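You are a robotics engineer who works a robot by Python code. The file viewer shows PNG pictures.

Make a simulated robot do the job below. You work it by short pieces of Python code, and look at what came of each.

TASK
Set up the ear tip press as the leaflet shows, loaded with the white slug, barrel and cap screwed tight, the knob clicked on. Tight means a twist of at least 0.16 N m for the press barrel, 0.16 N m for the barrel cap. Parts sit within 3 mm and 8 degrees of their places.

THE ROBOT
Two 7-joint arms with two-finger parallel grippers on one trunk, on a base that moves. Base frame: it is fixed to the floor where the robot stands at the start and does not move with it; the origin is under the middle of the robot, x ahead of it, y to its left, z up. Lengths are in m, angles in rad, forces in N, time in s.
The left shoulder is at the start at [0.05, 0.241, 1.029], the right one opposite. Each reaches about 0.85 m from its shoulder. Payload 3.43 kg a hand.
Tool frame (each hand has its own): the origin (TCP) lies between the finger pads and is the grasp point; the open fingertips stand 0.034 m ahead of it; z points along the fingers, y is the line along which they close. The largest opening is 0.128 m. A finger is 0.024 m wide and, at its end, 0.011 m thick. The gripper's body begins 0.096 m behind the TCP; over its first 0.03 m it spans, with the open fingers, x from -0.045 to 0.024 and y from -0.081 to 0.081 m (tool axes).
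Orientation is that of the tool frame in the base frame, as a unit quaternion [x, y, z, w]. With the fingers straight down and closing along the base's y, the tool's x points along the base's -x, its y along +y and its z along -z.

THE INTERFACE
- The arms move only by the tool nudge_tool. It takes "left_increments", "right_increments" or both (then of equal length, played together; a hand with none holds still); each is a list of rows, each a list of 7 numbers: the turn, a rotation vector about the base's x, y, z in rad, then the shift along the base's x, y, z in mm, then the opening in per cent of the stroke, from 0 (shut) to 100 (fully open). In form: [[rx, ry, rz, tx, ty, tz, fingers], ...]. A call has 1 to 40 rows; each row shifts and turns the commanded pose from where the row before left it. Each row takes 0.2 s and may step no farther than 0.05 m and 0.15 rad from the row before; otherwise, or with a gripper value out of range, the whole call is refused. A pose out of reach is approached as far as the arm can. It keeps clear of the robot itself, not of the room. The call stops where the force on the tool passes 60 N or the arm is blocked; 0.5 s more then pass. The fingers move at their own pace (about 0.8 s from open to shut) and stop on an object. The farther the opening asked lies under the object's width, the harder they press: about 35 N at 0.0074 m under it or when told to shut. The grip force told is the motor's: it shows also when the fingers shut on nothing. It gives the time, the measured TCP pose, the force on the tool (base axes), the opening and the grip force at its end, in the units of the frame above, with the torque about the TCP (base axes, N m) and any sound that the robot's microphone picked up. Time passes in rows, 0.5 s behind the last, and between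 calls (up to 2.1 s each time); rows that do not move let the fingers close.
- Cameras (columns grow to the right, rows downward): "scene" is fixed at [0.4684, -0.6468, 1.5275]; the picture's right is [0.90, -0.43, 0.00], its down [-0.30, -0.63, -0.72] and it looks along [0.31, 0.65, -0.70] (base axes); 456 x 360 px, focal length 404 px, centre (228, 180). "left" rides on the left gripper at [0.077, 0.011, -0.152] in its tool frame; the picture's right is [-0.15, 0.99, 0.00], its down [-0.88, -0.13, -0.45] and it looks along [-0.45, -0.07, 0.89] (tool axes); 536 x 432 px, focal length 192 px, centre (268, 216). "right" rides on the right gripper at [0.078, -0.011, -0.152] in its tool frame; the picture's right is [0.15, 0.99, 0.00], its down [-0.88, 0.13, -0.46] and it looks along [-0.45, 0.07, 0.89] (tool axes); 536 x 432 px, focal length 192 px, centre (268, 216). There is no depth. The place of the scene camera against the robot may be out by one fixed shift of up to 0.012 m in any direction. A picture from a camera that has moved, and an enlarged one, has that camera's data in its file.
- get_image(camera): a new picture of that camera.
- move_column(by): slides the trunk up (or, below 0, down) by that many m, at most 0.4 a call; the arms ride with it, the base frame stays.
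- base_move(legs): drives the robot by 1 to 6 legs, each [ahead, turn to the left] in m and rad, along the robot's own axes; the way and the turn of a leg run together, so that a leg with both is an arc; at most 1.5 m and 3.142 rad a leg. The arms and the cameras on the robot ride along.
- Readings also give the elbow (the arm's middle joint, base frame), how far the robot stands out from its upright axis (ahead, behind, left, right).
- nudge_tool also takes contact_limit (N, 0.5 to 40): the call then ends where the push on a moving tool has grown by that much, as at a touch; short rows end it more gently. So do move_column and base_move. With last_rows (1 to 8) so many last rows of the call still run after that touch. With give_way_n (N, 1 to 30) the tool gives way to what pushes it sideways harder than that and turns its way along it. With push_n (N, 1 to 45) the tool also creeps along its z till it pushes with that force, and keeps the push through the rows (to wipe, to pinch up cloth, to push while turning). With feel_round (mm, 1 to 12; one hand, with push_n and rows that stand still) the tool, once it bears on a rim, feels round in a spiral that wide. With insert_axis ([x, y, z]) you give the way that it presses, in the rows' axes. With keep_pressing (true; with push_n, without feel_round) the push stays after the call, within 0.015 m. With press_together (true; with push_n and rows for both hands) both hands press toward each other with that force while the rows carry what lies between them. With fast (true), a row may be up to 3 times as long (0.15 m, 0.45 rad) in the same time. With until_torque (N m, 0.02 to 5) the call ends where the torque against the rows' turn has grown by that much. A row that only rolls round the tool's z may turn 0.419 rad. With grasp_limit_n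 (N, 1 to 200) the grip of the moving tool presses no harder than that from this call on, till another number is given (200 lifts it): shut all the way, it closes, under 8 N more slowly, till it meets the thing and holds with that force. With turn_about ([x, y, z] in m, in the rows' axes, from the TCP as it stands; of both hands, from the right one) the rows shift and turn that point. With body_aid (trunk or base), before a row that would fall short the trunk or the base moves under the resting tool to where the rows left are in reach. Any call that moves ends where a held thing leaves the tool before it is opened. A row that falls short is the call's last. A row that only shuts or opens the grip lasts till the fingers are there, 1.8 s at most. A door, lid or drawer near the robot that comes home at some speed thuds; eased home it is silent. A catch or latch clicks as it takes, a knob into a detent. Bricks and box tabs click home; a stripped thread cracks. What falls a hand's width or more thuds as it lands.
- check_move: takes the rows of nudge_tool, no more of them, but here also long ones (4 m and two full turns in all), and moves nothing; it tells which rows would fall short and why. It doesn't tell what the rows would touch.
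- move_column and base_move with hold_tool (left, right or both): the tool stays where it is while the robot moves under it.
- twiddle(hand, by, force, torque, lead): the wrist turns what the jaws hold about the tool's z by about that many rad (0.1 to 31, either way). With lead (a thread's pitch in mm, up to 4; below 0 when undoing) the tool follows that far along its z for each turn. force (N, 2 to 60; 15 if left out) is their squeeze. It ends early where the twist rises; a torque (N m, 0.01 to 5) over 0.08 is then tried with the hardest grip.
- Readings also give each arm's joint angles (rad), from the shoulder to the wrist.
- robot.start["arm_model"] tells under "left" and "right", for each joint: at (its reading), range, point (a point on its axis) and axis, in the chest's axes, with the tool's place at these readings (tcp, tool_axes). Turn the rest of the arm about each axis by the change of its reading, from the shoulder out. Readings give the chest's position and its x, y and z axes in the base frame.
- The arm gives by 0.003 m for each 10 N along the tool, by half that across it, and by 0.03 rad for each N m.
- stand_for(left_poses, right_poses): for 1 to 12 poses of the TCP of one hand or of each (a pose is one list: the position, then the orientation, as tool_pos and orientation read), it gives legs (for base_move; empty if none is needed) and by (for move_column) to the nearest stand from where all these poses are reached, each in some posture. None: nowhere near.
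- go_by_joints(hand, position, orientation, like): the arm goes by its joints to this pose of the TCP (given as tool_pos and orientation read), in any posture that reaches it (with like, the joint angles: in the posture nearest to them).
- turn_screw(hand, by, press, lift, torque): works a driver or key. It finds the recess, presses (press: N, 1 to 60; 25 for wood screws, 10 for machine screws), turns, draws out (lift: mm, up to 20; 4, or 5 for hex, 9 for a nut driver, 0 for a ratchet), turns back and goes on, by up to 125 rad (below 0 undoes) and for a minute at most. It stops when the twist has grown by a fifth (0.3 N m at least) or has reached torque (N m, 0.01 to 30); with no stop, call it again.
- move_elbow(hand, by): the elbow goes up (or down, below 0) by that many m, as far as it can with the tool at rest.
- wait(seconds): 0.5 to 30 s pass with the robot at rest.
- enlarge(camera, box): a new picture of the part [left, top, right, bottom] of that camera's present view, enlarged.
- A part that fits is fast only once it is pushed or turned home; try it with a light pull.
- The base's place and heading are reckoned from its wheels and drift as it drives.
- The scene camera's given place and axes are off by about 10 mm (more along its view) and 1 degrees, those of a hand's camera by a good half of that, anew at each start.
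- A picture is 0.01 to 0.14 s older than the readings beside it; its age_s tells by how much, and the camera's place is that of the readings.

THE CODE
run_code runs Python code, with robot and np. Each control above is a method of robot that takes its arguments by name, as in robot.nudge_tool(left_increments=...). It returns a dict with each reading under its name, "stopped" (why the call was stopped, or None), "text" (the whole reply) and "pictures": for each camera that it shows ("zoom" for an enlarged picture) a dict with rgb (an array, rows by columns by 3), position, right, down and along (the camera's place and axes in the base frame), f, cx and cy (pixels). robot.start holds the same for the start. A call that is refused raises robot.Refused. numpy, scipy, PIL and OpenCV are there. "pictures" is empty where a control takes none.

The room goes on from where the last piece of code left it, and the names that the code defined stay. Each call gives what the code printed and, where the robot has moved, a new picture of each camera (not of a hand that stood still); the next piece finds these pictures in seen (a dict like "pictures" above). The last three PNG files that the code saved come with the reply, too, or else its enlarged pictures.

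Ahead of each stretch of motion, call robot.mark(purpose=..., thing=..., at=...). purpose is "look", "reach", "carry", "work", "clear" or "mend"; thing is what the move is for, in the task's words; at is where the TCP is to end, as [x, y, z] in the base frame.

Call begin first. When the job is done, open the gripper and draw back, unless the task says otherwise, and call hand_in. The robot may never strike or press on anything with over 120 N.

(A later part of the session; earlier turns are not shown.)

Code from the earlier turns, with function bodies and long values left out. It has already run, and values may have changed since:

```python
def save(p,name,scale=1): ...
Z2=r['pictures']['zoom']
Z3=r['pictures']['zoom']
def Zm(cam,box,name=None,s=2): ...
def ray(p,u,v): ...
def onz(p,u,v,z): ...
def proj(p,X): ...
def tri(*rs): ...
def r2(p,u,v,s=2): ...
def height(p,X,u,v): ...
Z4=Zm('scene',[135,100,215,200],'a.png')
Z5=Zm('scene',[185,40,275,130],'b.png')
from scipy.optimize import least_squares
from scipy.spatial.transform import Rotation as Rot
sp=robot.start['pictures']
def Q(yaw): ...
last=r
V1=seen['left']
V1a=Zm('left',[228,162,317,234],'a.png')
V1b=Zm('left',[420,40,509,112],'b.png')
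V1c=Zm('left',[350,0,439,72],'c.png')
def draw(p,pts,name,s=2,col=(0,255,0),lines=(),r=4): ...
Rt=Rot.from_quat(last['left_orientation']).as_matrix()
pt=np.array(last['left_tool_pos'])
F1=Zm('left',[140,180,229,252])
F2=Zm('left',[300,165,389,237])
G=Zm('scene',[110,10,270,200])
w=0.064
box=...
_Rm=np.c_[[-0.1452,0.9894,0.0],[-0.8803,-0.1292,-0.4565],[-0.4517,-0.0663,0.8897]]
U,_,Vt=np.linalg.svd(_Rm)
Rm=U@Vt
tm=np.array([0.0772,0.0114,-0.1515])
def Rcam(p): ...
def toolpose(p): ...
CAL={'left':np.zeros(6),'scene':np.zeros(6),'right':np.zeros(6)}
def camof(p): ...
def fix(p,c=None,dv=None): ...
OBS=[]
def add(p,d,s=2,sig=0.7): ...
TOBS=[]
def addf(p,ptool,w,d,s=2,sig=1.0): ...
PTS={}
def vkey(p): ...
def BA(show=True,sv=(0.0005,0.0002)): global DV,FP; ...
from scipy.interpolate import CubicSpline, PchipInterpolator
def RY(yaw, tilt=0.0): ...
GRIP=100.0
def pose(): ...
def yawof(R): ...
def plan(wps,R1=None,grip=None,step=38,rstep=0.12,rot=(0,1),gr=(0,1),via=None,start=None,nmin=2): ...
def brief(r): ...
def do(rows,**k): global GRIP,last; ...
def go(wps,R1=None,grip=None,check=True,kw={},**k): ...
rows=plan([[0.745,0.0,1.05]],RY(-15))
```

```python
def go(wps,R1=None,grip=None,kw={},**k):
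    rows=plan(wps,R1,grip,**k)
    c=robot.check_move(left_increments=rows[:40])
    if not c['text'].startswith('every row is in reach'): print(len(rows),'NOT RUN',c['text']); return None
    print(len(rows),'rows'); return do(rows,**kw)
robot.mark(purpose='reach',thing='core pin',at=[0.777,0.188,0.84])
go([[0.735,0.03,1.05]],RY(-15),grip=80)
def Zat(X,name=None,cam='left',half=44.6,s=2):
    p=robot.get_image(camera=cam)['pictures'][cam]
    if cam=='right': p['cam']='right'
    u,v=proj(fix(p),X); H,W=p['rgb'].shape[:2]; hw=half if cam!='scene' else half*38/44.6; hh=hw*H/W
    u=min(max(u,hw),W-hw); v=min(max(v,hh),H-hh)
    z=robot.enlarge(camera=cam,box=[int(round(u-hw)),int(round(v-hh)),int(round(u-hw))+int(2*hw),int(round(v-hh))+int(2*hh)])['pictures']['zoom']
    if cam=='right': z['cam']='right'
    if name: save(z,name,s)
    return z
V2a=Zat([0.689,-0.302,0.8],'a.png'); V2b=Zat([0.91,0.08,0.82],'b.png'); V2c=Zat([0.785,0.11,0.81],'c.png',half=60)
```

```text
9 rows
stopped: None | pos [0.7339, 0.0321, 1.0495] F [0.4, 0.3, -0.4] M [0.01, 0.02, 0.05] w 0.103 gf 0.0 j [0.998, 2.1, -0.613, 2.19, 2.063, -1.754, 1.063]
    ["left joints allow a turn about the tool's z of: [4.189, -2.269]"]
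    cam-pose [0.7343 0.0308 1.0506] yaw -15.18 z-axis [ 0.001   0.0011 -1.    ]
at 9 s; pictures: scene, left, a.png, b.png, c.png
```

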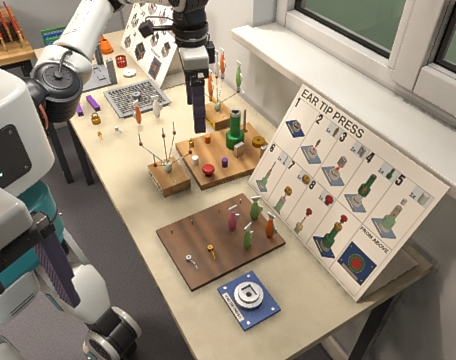

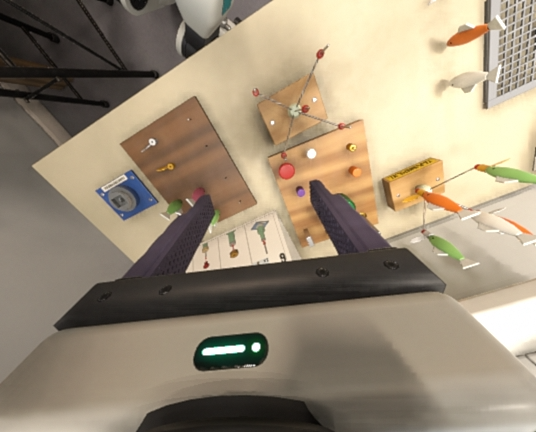

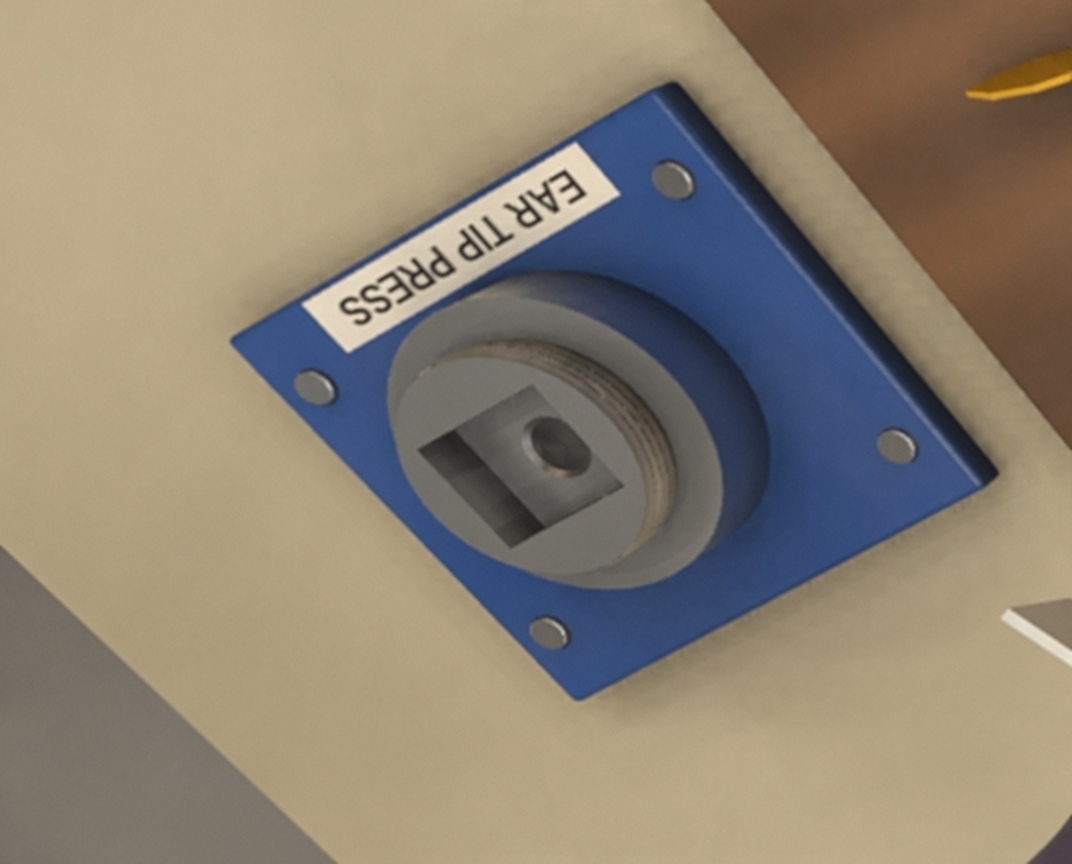

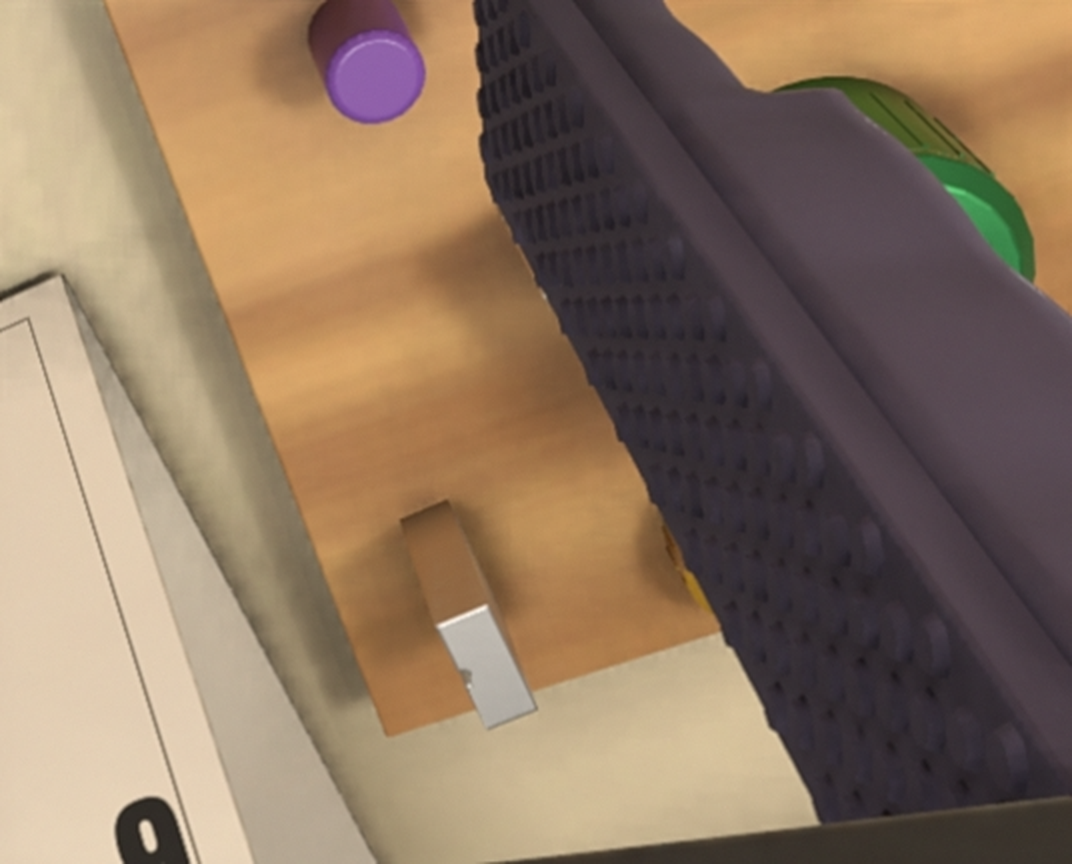

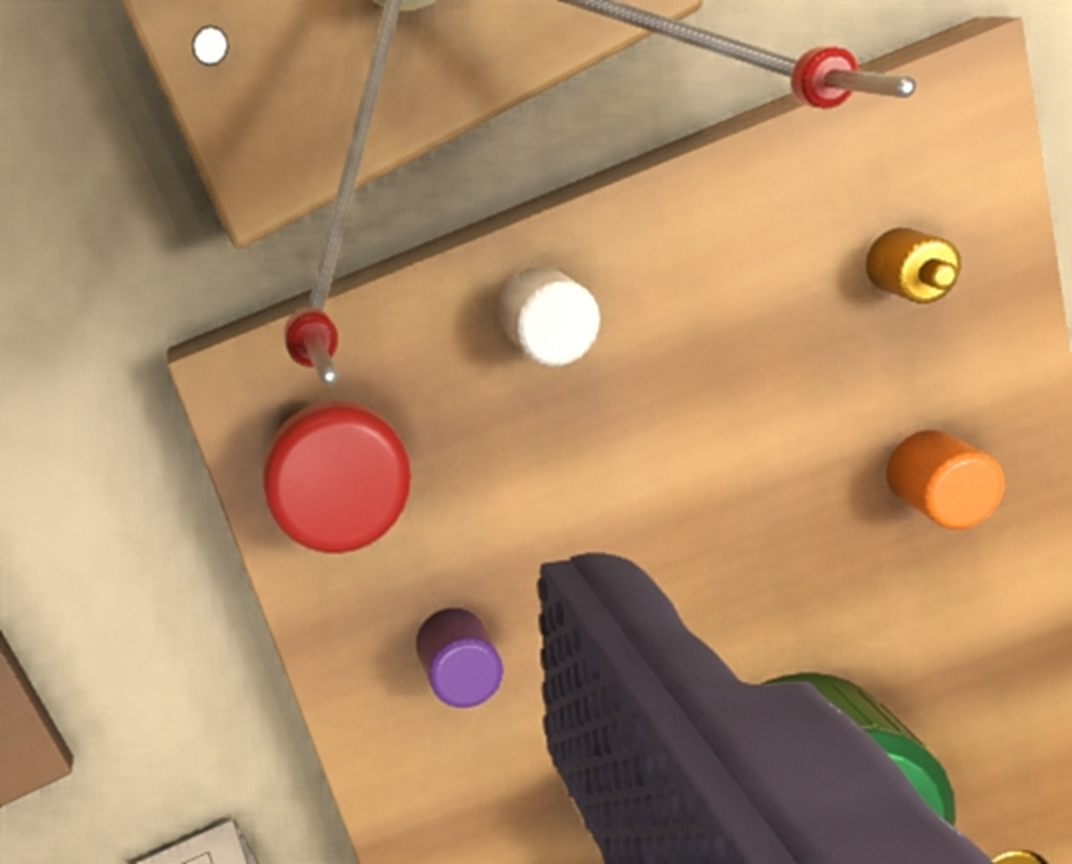

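```python
add(V2a,{'A':(671,180),'B':(895,446),'C':(547,633),'D':(313,386),'nl':(533,385),'fl':(623,486),'fr':(510,547),'nr':(416,449)})
add(V2b,{'purple':(376,76),'m2c':(487,604),'m2a':(439,626),'m2d':(537,709),'m2b':(488,729),'m2a0':(401,520),'m2c0':(448,501),'lbl':(61,275)},sig=1)
add(V2c,{'purple':(467,672),'white':(559,322),'orange':(964,489),'pin':(941,275),'bnr':(168,364),'bnl':(1022,19),'rigfr':(330,377),'rigfl':(907,87),'rigscrew':(210,45)},sig=1)
add(Z2,{'bnl':(79,348),'rigscrew':(77,647),'rigfl':(61,176),'lbl':(661,665)},sig=1)
V2d=Zat([0.67,0.11,0.88],'a.png',half=55); V2e=Zat([0.90,0.28,0.92],'b.png',half=70)
s=BA()
```

```text
left [ 0.0051  0.0122 -0.0026  0.0051  0.0046 -0.0009] sd [0.0021 0.0024 0.0013 0.0005 0.0005 0.0014]
scene [ 0.0147  0.0181  0.0224 -0.0006  0.0175 -0.0287] sd [0.0037 0.0031 0.0028 0.0026 0.0029 0.0035]
fp [-0.0005 -0.0001  0.    ]
rms 0.351962146088469
finger res [[0.3, -0.2], [-0.3, 0.0], [0.3, 0.1], [-0.0, 0.3], [-0.1, 0.3], [-0.2, 0.3]]
A [ 0.6589 -0.2574  0.7795] [0.9 1.  2.3]
B [ 0.7182 -0.254   0.7792] [1.1 1.  2.3]
C [ 0.7236 -0.345   0.7791] [1.2 1.4 2.4]
D [ 0.6641 -0.3486  0.7792] [1.1 1.3 2.4]
bnl [0.7443 0.2386 0.7906] [1.2 1.5 3.8]
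bnr [0.7383 0.0396 0.7913] [1.  0.6 2.5]
cap [0.9614 0.1218 0.8071] [2.4 1.4 3.4]
fl [ 0.7018 -0.2866  0.8039] [1.  1.1 2.2]
fr [ 0.7034 -0.3146  0.8041] [1.1 1.2 2.2]
lbl [0.8622 0.0067 0.7727] [1.5 0.8 2.7]
m1a [0.8748 0.0934 0.8293] [1.8 1.2 3. ]
m1a0 [0.8733 0.0922 0.7928] [1.9 1.3 3.5]
m1b [0.9004 0.0992 0.8313] [1.9 1.3 3.1]
m1b0 [0.9006 0.0997 0.7909] [2.  1.3 3.4]
m1c [0.8713 0.1034 0.8304] [1.8 1.2 3.1]
m1d [0.8982 0.11   0.8306] [2.  1.3 3.2]
m2a [0.9349 0.0535 0.8296] [1.7 0.8 2.4]
m2a0 [0.9338 0.0531 0.7916] [1.8 0.8 2.7]
m2b [0.9617 0.0549 0.8304] [1.8 0.8 2.5]
m2c [0.9326 0.0635 0.8315] [1.6 0.8 2.4]
m2c0 [0.9331 0.0636 0.7915] [1.9 0.9 2.7]
m2d [0.9602 0.0653 0.8313] [1.8 0.9 2.5]
nl [ 0.6797 -0.2879  0.8038] [1.  1.1 2.2]
nr [ 0.6811 -0.3158  0.8046] [1.  1.3 2.4]
orange [0.8314 0.1977 0.8166] [1.6 1.2 3.3]
pin [0.7818 0.2015 0.819 ] [1.3 1.2 3.3]
purple [0.8285 0.0788 0.8163] [1.2 0.7 2.4]
rigfl [0.7228 0.1665 0.9202] [0.8 0.8 2.5]
rigfr [0.7282 0.0709 0.9198] [0.7 0.5 2. ]
rigscrew [0.6795 0.0741 0.8044] [0.7 0.6 2.6]
white [0.7595 0.1233 0.8161] [1.  0.8 2.6]
at 9 s; pictures: a.png, b.png
```

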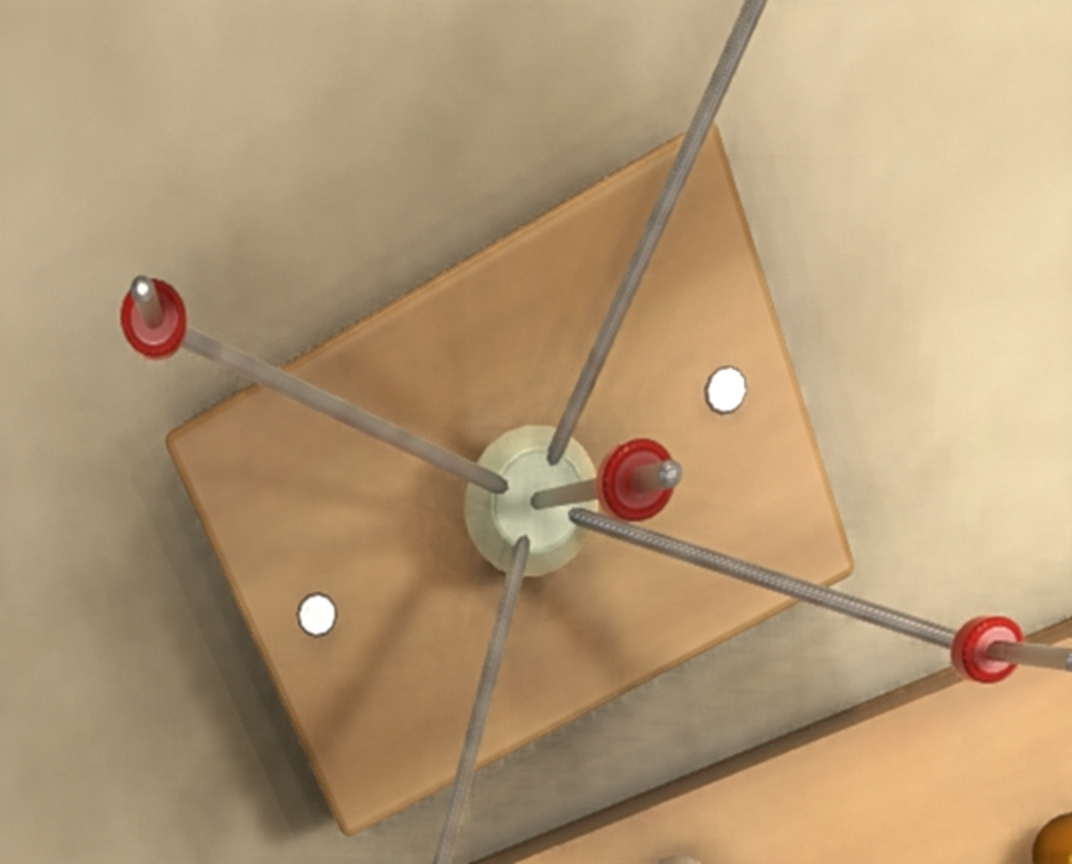

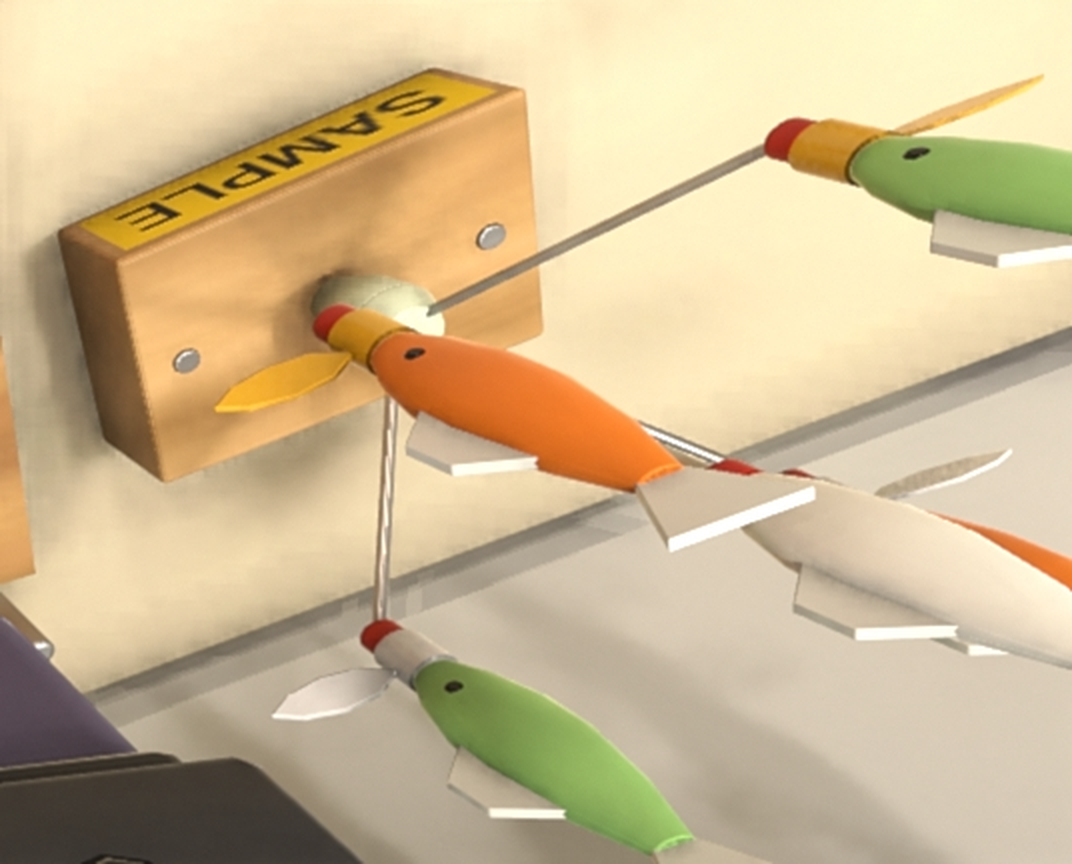

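```python
add(V2d,{'rigscrew':(317,614),'rigscrew2':(726,389),'rigc':(669,473),'rignr':(142,289)},sig=1)
add(Z4,{'rigscrew':(456,582),'rigc':(367,205),'rignr':(302,388)},sig=1)
add(V2e,{'ss1':(186,360),'ss2':(489,236),'fo1':(672,545),'fo2':(815,493),'rod':(43,649)},sig=1.2)
add(Z5,{'ss1':(408,616),'ss2':(306,516),'fo1':(310,253),'fo2':(280,227)},sig=1.5)
s=BA(show=False)
for k in ('pin','rigc','rod','fo1','fo2','ss1','nl','bnl','bnr'): print(k,PTS[k])
print(CAL)
def hgt(p,X,u,v,s=2): return height(fix(p),np.array(X),u/s,v/s)
print('floor',hgt(V2a,PTS['nr'],455,429),hgt(V1a,PTS['nr'],474,504),hgt(Z3,PTS['fl'],452,233))
robot.mark(purpose='reach',thing='core pin',at=[0.782,0.2015,0.835])
px,py=PTS['pin'][:2]
go([[0.772,0.15,1.03],[px,py,0.96],[px,py,0.885]],RY(4),grip=24,gr=(0,0.6),rot=(0,0.6))
V3a=Zat(PTS['pin'],'a.png')
```

```text
pin [0.7817 0.2014 0.8195]
rigc [0.6778 0.1157 0.9476]
rod [0.9566 0.1987 0.8677]
fo1 [0.8799 0.257  0.9829]
fo2 [0.8791 0.2798 0.9824]
ss1 [0.9257 0.2773 0.8041]
nl [ 0.6796 -0.2878  0.8041]
bnl [0.7442 0.2384 0.7913]
bnr [0.7382 0.0397 0.7917]
{'left': array([ 0.0051,  0.0122, -0.0026,  0.0051,  0.0046, -0.0011]), 'scene': array([ 0.0151,  0.0173,  0.0229,  0.    ,  0.0178, -0.0286]), 'right': array([-0.,  0., -0., -0.,  0.,  0.])}
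floor [ 0.6809 -0.3157  0.7947] [ 0.6823 -0.3151  0.7976] [ 0.7013 -0.2862  0.7948]
11 rows
stopped: None | pos [0.7818, 0.1994, 0.8851] F [0.4, -0.2, 0.4] M [-0.02, -0.01, -0.02] w 0.0302 gf 0.0 j [1.307, 2.436, -1.559, 2.086, 1.669, -1.335, 0.768]
    ["left joints allow a turn about the tool's z of: [3.665, -2.269]"]
    cam-pose [0.7826 0.1999 0.8868] yaw 4.26 z-axis [-0.0012 -0.0002 -1.    ]
at 12 s; pictures: scene, left, a.png
```

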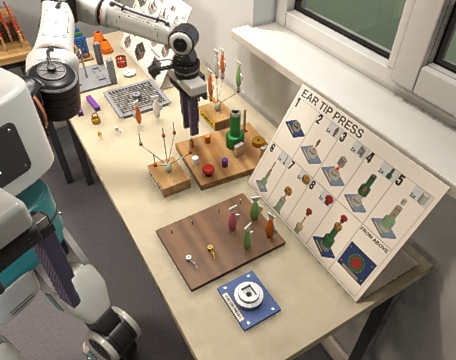

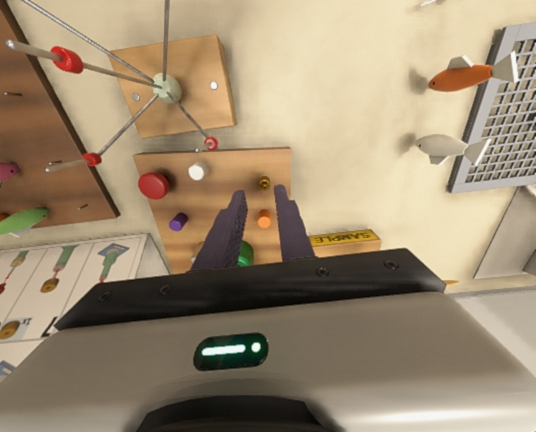

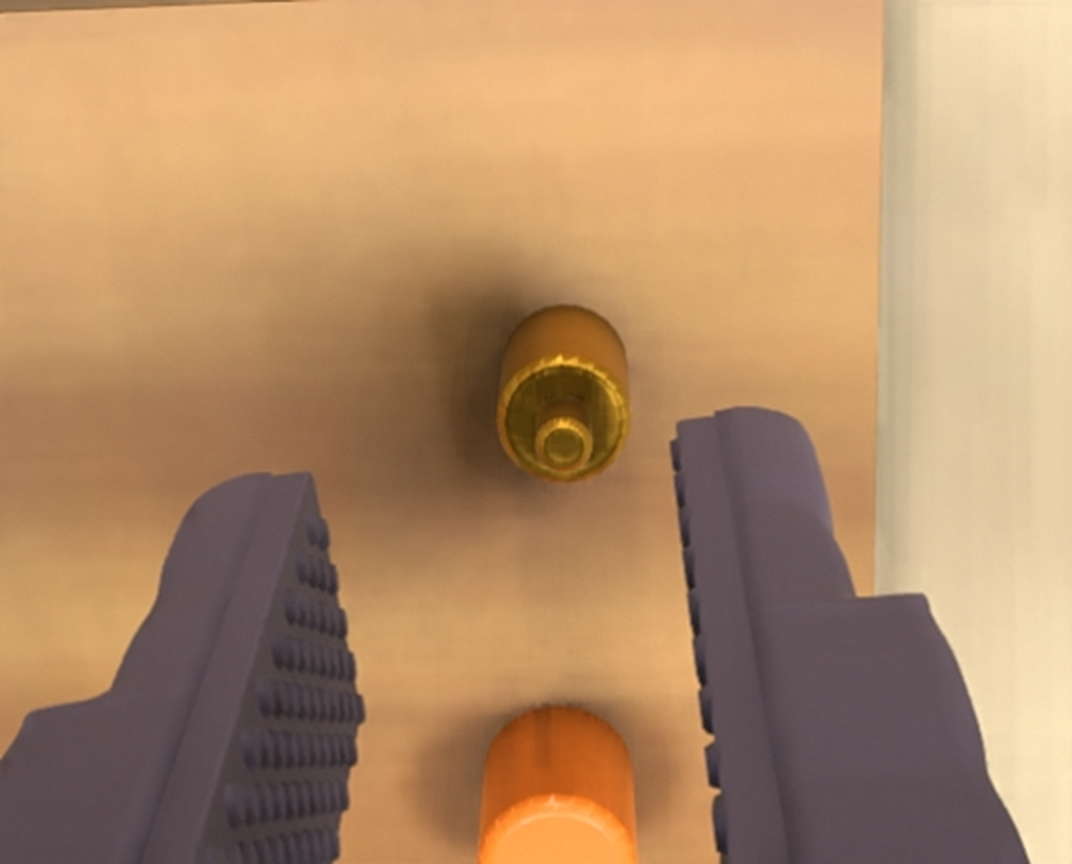

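```python
V3b=Zat([0.775,0.09,0.81],'a.png'); V3c=Zat([0.69,0.115,0.805],'b.png',half=55); V3d=Zat([0.80,0.21,0.80],'c.png',half=55)
```

```text
at 12 s; pictures: a.png, b.png, c.png
```

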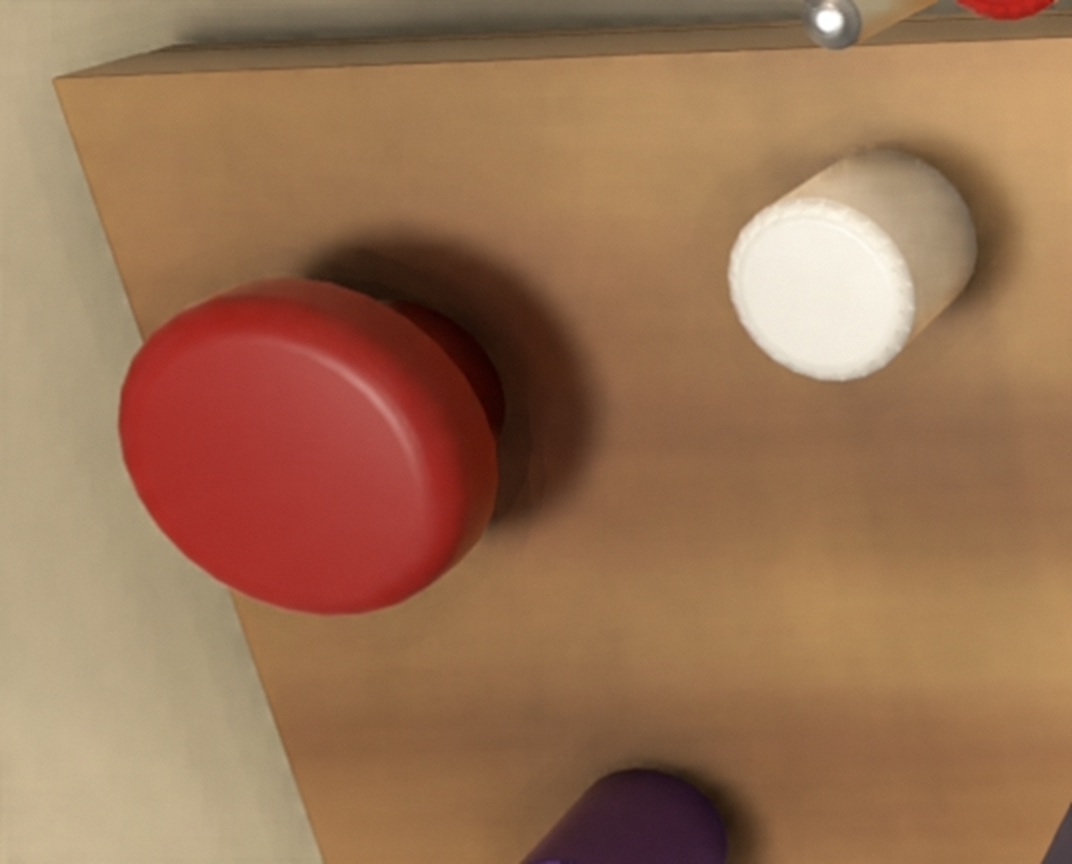

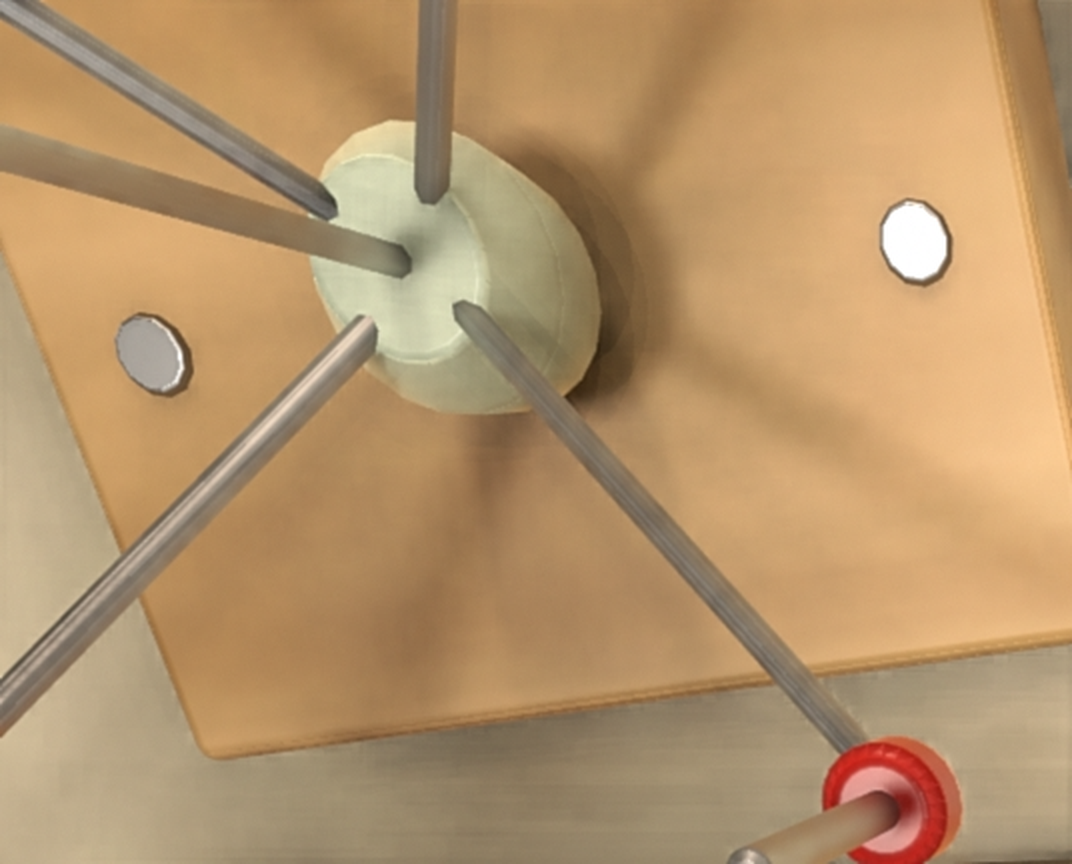

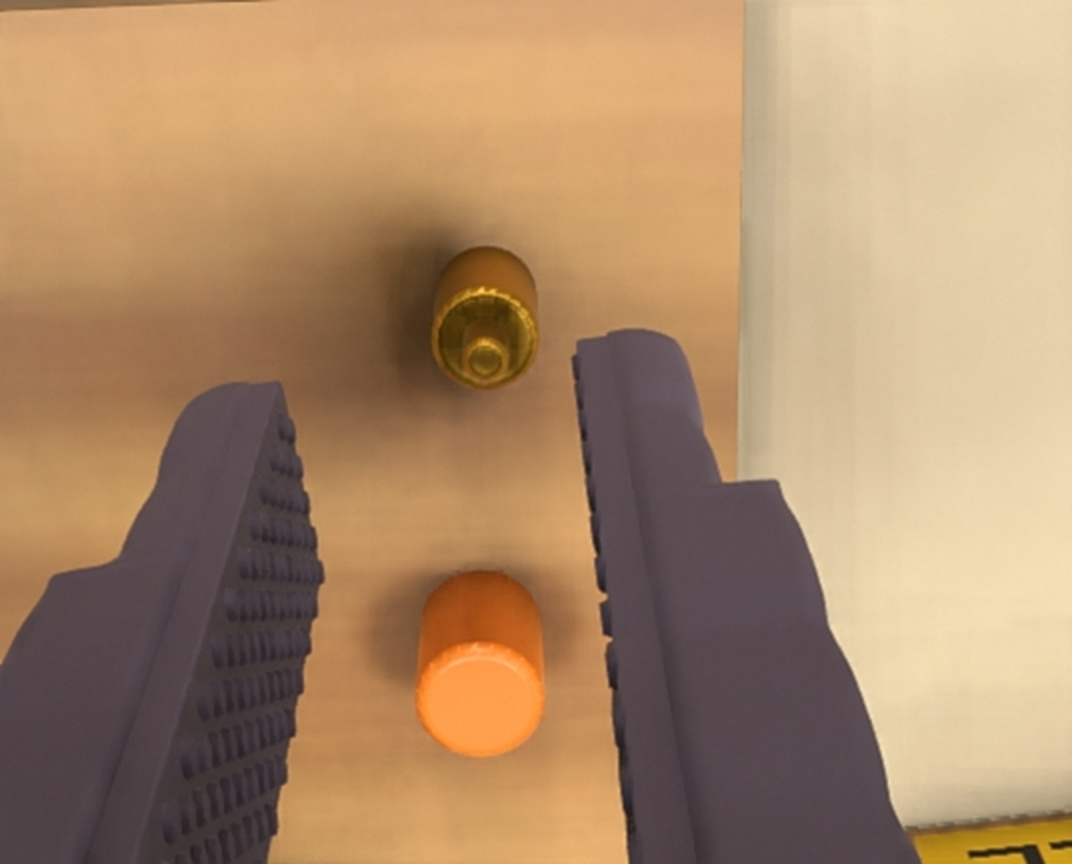

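```python
add(V3a,{'pin':(564,448)}); add(V3b,{'white':(819,291),'bnr':(53,78),'rigfl':(832,21)},sig=1); add(V3c,{'rigscrew':(151,354),'rigscrew2':(915,241)}); add(V3d,{'orange':(480,703)},sig=1)
addf(V3a,V3a,0.0302,{(1,-1):(311,473),(1,1):(678,422)},sig=1.5)
s=BA(); print(DV)
def circ(c,r,z=None,n=48,R=np.eye(3)):
    c=np.array(c,float).copy()
    if z is not None: c=np.array([c[0],c[1],z])
    return [c+R@np.array([r*np.cos(a),r*np.sin(a),0]) for a in np.linspace(0,2*np.pi,n+1)]
c=PTS['pin']; zb=0.7915
draw(fix(V3a),[],'a.png',lines=[circ(c,0.006,zb),circ(c,0.006,c[2]-0.007),circ(c,0.0025)])
Zp=Zm('scene',[175,118,215,150]); draw(fix(Zp),[],'b.png',lines=[circ(c,0.006,zb),circ(c,0.006,c[2]-0.007),circ(c,0.0025)])
```

```text
left [ 0.0034  0.0157 -0.0034  0.0044  0.0044 -0.0031] sd [0.0017 0.0018 0.001  0.0004 0.0005 0.001 ]
scene [ 0.0176  0.0164  0.0201  0.0011  0.0192 -0.0322] sd [0.0027 0.002  0.0023 0.002  0.0026 0.0022]
fp [-0.0004  0.0007  0.0001]
rms 0.36019716666394386
finger res [[-0.1, -0.3], [-0.8, -0.2], [0.6, 0.6], [-0.0, 0.5], [-0.0, 0.6], [-0.1, 0.6], [1.0, -0.6], [-0.3, 0.0]]
A [ 0.6597 -0.2575  0.7794] [0.8 0.7 1.5]
B [ 0.7193 -0.2539  0.7792] [0.8 0.7 1.4]
C [ 0.7249 -0.3453  0.7789] [1.  0.8 1.5]
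D [ 0.6652 -0.349   0.7789] [0.9 0.9 1.5]
bnl [0.744  0.2401 0.7921] [0.7 1.  2.4]
bnr [0.7384 0.0407 0.7922] [0.5 0.4 1.3]
cap [0.962  0.1235 0.8088] [1.7 1.2 2.5]
fl [ 0.7029 -0.2868  0.8039] [0.8 0.7 1.4]
fo1 [0.8797 0.2588 0.9848] [1.9 1.8 2.4]
fo2 [0.8789 0.2818 0.9843] [2.1 2.2 2.5]
fr [ 0.7045 -0.3148  0.8041] [0.9 0.8 1.4]
lbl [0.863  0.0079 0.7737] [0.9 0.6 1.7]
m1a [0.8753 0.095  0.8306] [1.3 1.1 2.2]
m1a0 [0.8738 0.0936 0.7941] [1.4 1.1 2.6]
m1b [0.901  0.1008 0.8327] [1.4 1.1 2.2]
m1b0 [0.9012 0.1013 0.7923] [1.4 1.1 2.5]
m1c [0.8717 0.105  0.8318] [1.2 1.1 2.2]
m1d [0.8986 0.1117 0.832 ] [1.4 1.2 2.3]
m2a [0.9356 0.055  0.8312] [1.  0.6 1.6]
m2a0 [0.9347 0.0547 0.793 ] [1.2 0.7 1.9]
m2b [0.9624 0.0565 0.8322] [1.3 0.6 1.8]
m2c [0.9333 0.0651 0.833 ] [1.  0.6 1.6]
m2c0 [0.934  0.0652 0.7928] [1.2 0.7 1.9]
m2d [0.9609 0.0669 0.8331] [1.3 0.7 1.8]
nl [ 0.6806 -0.2881  0.8038] [0.8 0.7 1.4]
nr [ 0.6821 -0.3161  0.8045] [0.8 1.  1.6]
orange [0.8318 0.1998 0.8178] [0.8 0.4 1.7]
pin [0.7826 0.204  0.8193] [0.6 0.3 1.7]
purple [0.8288 0.0802 0.8176] [0.7 0.5 1.6]
rigc [0.6773 0.1165 0.9488] [0.4 0.4 1.6]
rigfl [0.7223 0.1676 0.9218] [0.4 0.3 1.3]
rigfr [0.7279 0.0718 0.9216] [0.5 0.4 1.4]
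rignr [0.6325 0.0658 0.922 ] [0.4 0.4 1.5]
rigscrew [0.6793 0.0751 0.8055] [0.4 0.4 1.3]
rigscrew2 [0.6742 0.1589 0.8055] [0.4 0.3 1.6]
rod [0.9572 0.2008 0.8693] [1.5 1.1 2.1]
ss1 [0.9262 0.2798 0.8055] [2.  1.8 3.2]
ss2 [0.9209 0.3627 0.8062] [2.4 2.8 3.9]
white [0.7595 0.1244 0.8176] [0.5 0.3 1.4]
{(np.float64(0.5964), np.float64(-0.1228), np.float64(1.2725), np.float64(0.1676), np.float64(-0.4264), np.float64(-0.8889)): array([ 0.0001,  0.0004, -0.0006, -0.0001, -0.    ,  0.    ]), (np.float64(0.6626), np.float64(0.0618), np.float64(1.2021), np.float64(0.4194), np.float64(-0.1813), np.float64(-0.8895)): array([ 0.0003, -0.0003,  0.0007,  0.0001,  0.0001,  0.    ]), (np.float64(0.7049), np.float64(0.2056), np.float64(1.0384), np.float64(0.4543), np.float64(-0.0327), np.float64(-0.8903)): array([-0.0002,  0.    ,  0.0001, -0.    , -0.0001, -0.    ])}
at 12 s; pictures: a.png, b.png
```

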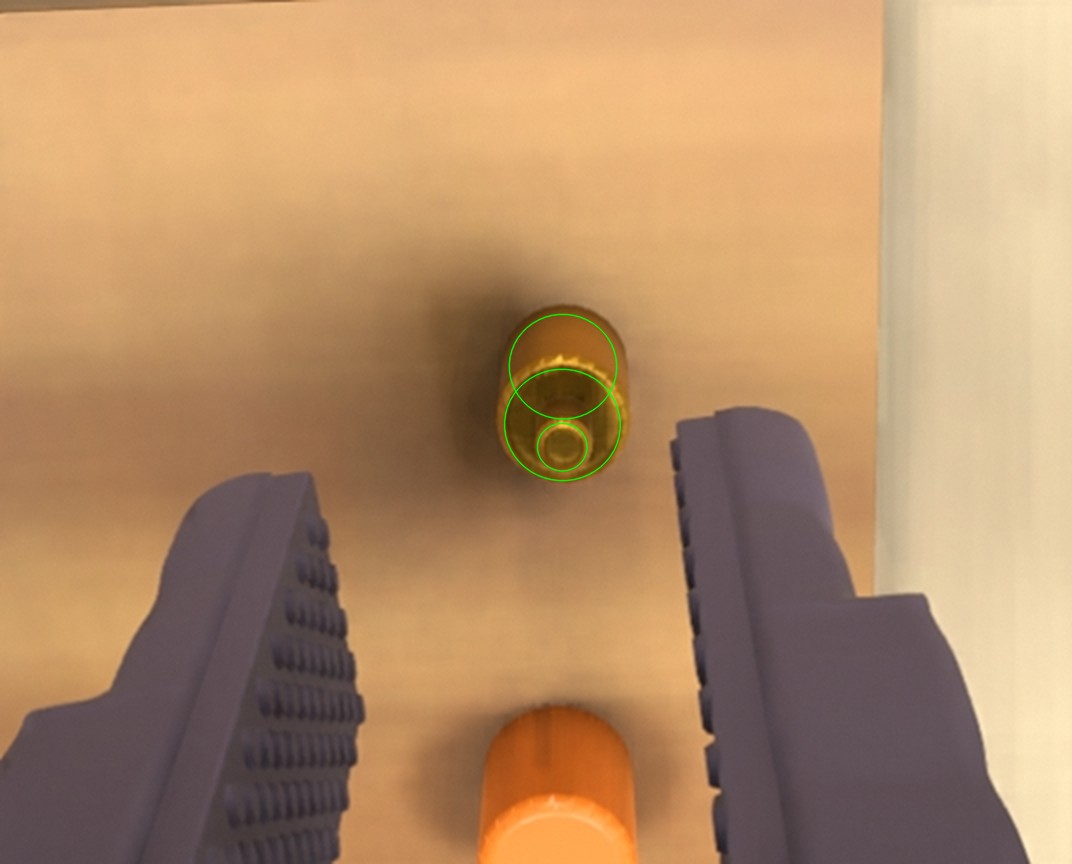

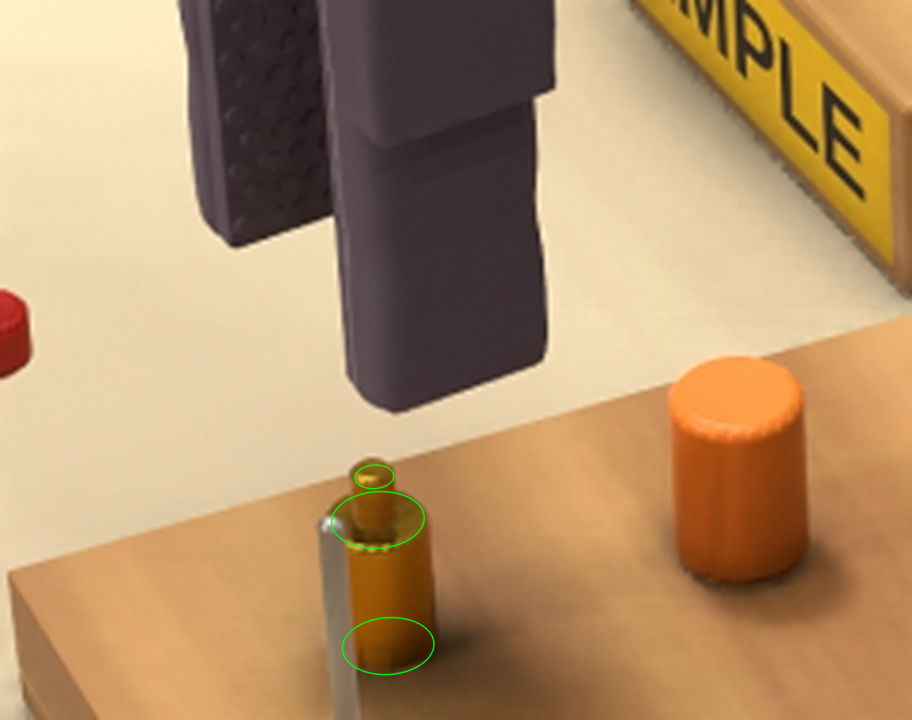

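```python
print(last['pictures'].keys())
for p in last['pictures'].values():
    if p['rgb'].shape[1]==536: print(toolpose(p)[1],p['age_s'])
print(toolpose(seen['left'])[1], pose()[0], last['left_tool_pos'])
am=robot.start['arm_model']['left']
def FK(r):
    q=r['left_joint angles']; R=np.eye(3); t=np.zeros(3)
    for qi,a0,pt_,ax in zip(q,am['at'],am['point'],am['axis']):
        ax=np.array(ax)/np.linalg.norm(ax); Ri=Rot.from_rotvec(ax*(qi-a0)).as_matrix(); ti=np.array(pt_)-Ri@np.array(pt_)
        t=R@ti+t; R=R@Ri
    C=np.array(r['chest axes']).T
    return np.array(r['chest position'])+C@(R@np.array(am['tcp'])+t), C@R@np.array(am['tool_axes']).T
print(FK(last)[0], last['chest position'],last['chest axes'],last['robot x, y, heading'])
print(FK(robot.start)[0],toolpose(sp['left'])[1],robot.start['left_tool_pos'])
```

```text
dict_keys([])
[0.7826 0.1999 0.8868] [0.7826 0.1999 0.8868] [0.7818, 0.1994, 0.8851]
[0.7825 0.1979 0.8855] [0.2296, -0.0013, 1.1317] [[0.4953, -0.8687, 0.0], [0.8687, 0.4953, 0.0001], [-0.0001, 0.0, 1.0]] [0.2271, -0.0032, -1.055]
[0.3671 0.2454 1.0225] [0.3659 0.2459 1.0221] [0.3664, 0.2455, 1.0225]
at 12 s; pictures: none, as the robot has not moved
```

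```python
c=PTS['pin']
go([[c[0],c[1],0.865],[c[0],c[1],0.8365]],RY(4),grip=21,step=14)
V4a=Zat(PTS['pin'],'a.png'); V4b=Zat([0.775,0.09,0.81],'b.png'); V4c=Zat([0.69,0.115,0.805],'c.png',half=65)
```

```text
5 rows
stopped: None | pos [0.7819, 0.2039, 0.8335] F [1.2, -0.2, -0.9] M [-0.01, 0.01, 0.01] w 0.0271 gf 0.1 j [1.335, 2.398, -1.733, 2.061, 1.576, -1.206, 0.768]
    ["left joints allow a turn about the tool's z of: [3.665, -2.094]"]
    cam-pose [0.7819 0.2048 0.8351] yaw 3.81 z-axis [-0.0028  0.0008 -1.    ]
at 13 s; pictures: scene, left, a.png, b.png, c.png
```

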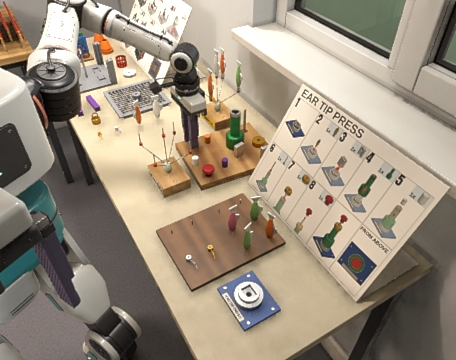

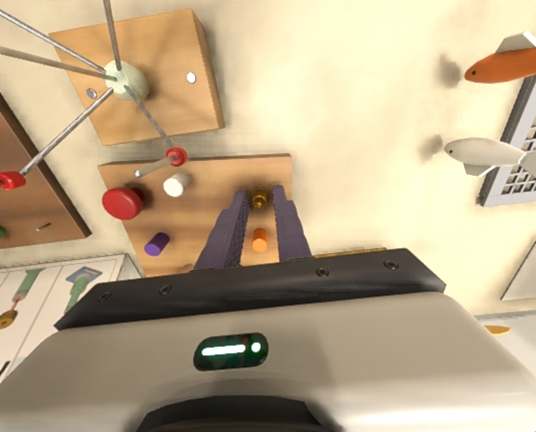

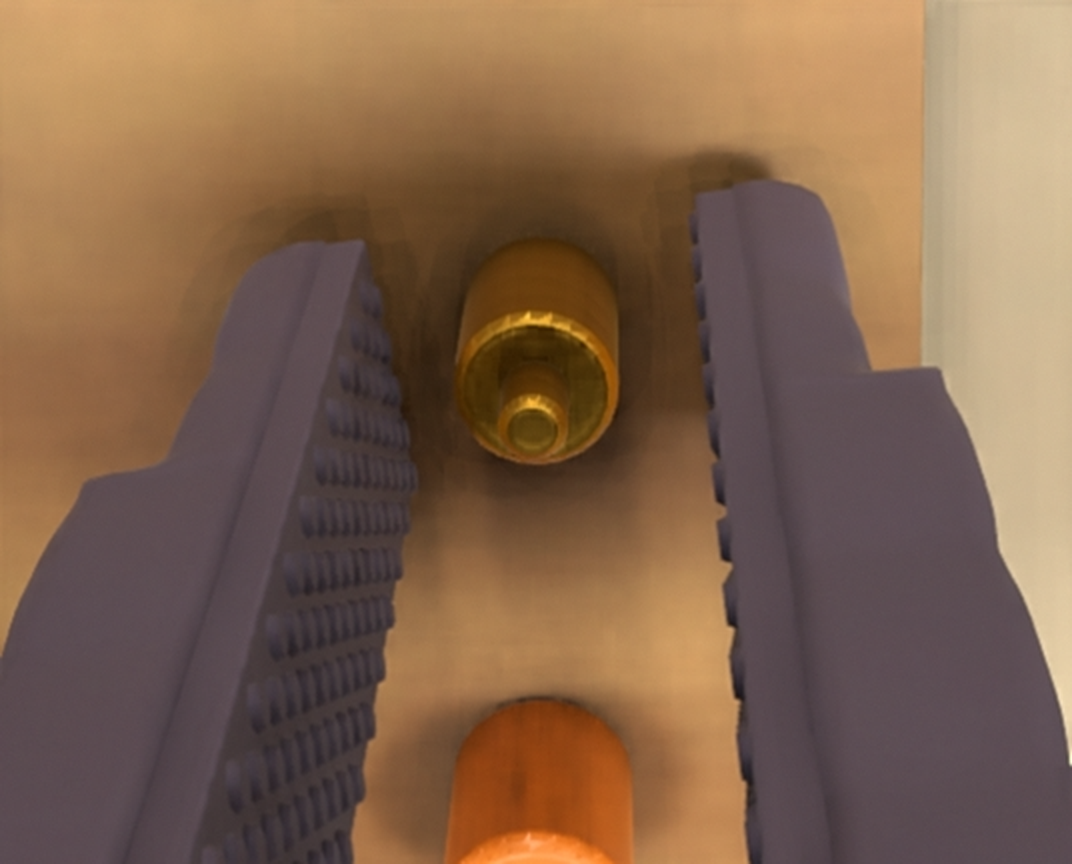

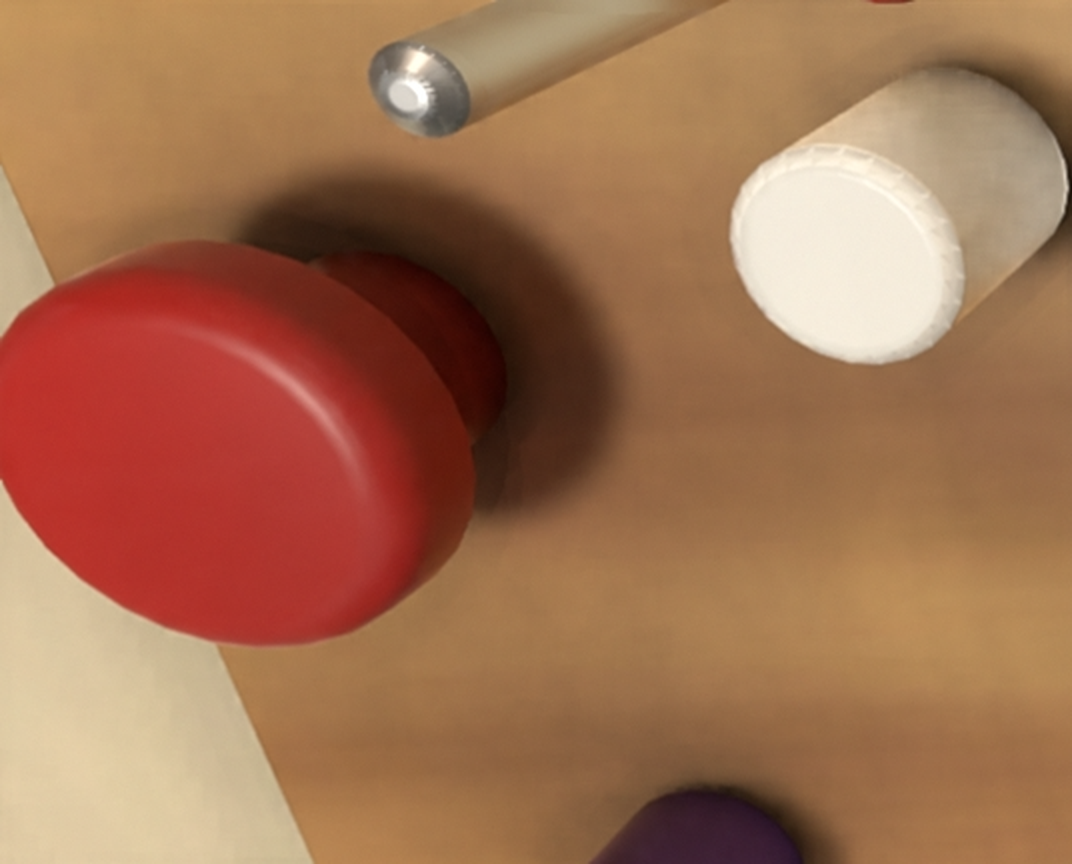

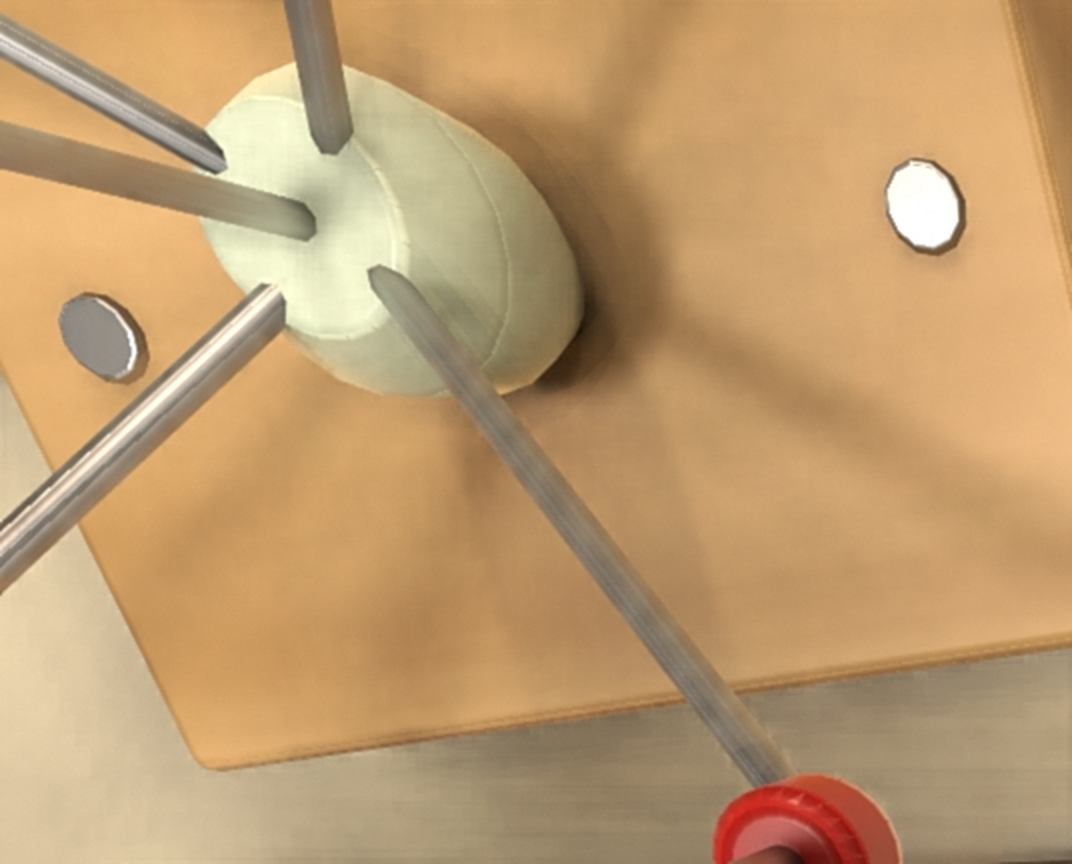

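```python
add(V4a,{'pin':(533,430)}); add(V4b,{'white':(840,259)},sig=1); add(V4b,{'rigfl':(412,92)},sig=3); add(V4c,{'rigscrew':(99,336),'rigscrew2':(924,205)})
addf(V4a,V4a,0.0271,{(1,-1):(364,240),(1,1):(697,194)},sig=1.5)
s=BA(show=False,sv=(0.001,0.0006)); print(CAL['left'],FP); print(np.array(list(DV.values()))*1000)
for k in ('pin','white','bnr','nl','A','rigscrew2'): print(k,PTS[k])
def fx(p): return fix(p,dv=DV.get(vkey(p)))
def tp(p):
    R,t=toolpose(p); d=DV.get(vkey(p))
    if d is None: return R,t
    dR=Rot.from_rotvec(d[:3]).as_matrix(); c=np.array(p['position']); return dR@R, c+d[3:]+dR@(t-c)
def intool(p,X): R,t=tp(p); return R.T@(np.array(X)-t)
print('pin tip in tool',intool(V4a,PTS['pin']),'tool',tp(V4a)[1])
```

```text
[ 0.0037  0.0148 -0.0026  0.0047  0.0046 -0.0036] [-0.0004  0.0008  0.0001]
[[ 0.1322  0.7649 -0.8065 -0.3138 -0.0305  0.1555]
 [ 0.4153 -0.4311  0.7349  0.0106  0.2231 -0.1082]
 [-0.1558 -0.1554  0.3043  0.2001  0.0561  0.1588]
 [-0.0046  0.0533  0.0848  0.0584 -0.4282 -0.5059]]
pin [0.7822 0.2038 0.82  ]
white [0.7592 0.1244 0.8184]
bnr [0.738  0.0409 0.7927]
nl [ 0.68  -0.288  0.804]
A [ 0.6591 -0.2573  0.7797]
rigscrew2 [0.6741 0.1589 0.8062]
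pin tip in tool [-0.0001 -0.0011  0.0152] tool [0.7821 0.2048 0.8353]
at 13 s; pictures: none, as the robot has not moved
```

```python
r=do([[0,0,0,0.1,-1.0,1.5,18],[0,0,0,0,0,0,0],[0,0,0,0,0,0,0]])
V5a=Zat(PTS['pin'],'a.png')
```

```text
stopped: None | pos [0.7829, 0.204, 0.8357] F [-1.1, 0.6, -0.4] M [-0.02, -0.02, 0.0] w 0.0121 gf 35.2 j [1.333, 2.398, -1.726, 2.059, 1.58, -1.21, 0.768]
    ["left joints allow a turn about the tool's z of: [3.665, -2.094]"]
    cam-pose [0.7829 0.2042 0.837 ] yaw 3.79 z-axis [-0.001   0.0001 -1.    ]
at 15 s; pictures: scene, left, a.png
```

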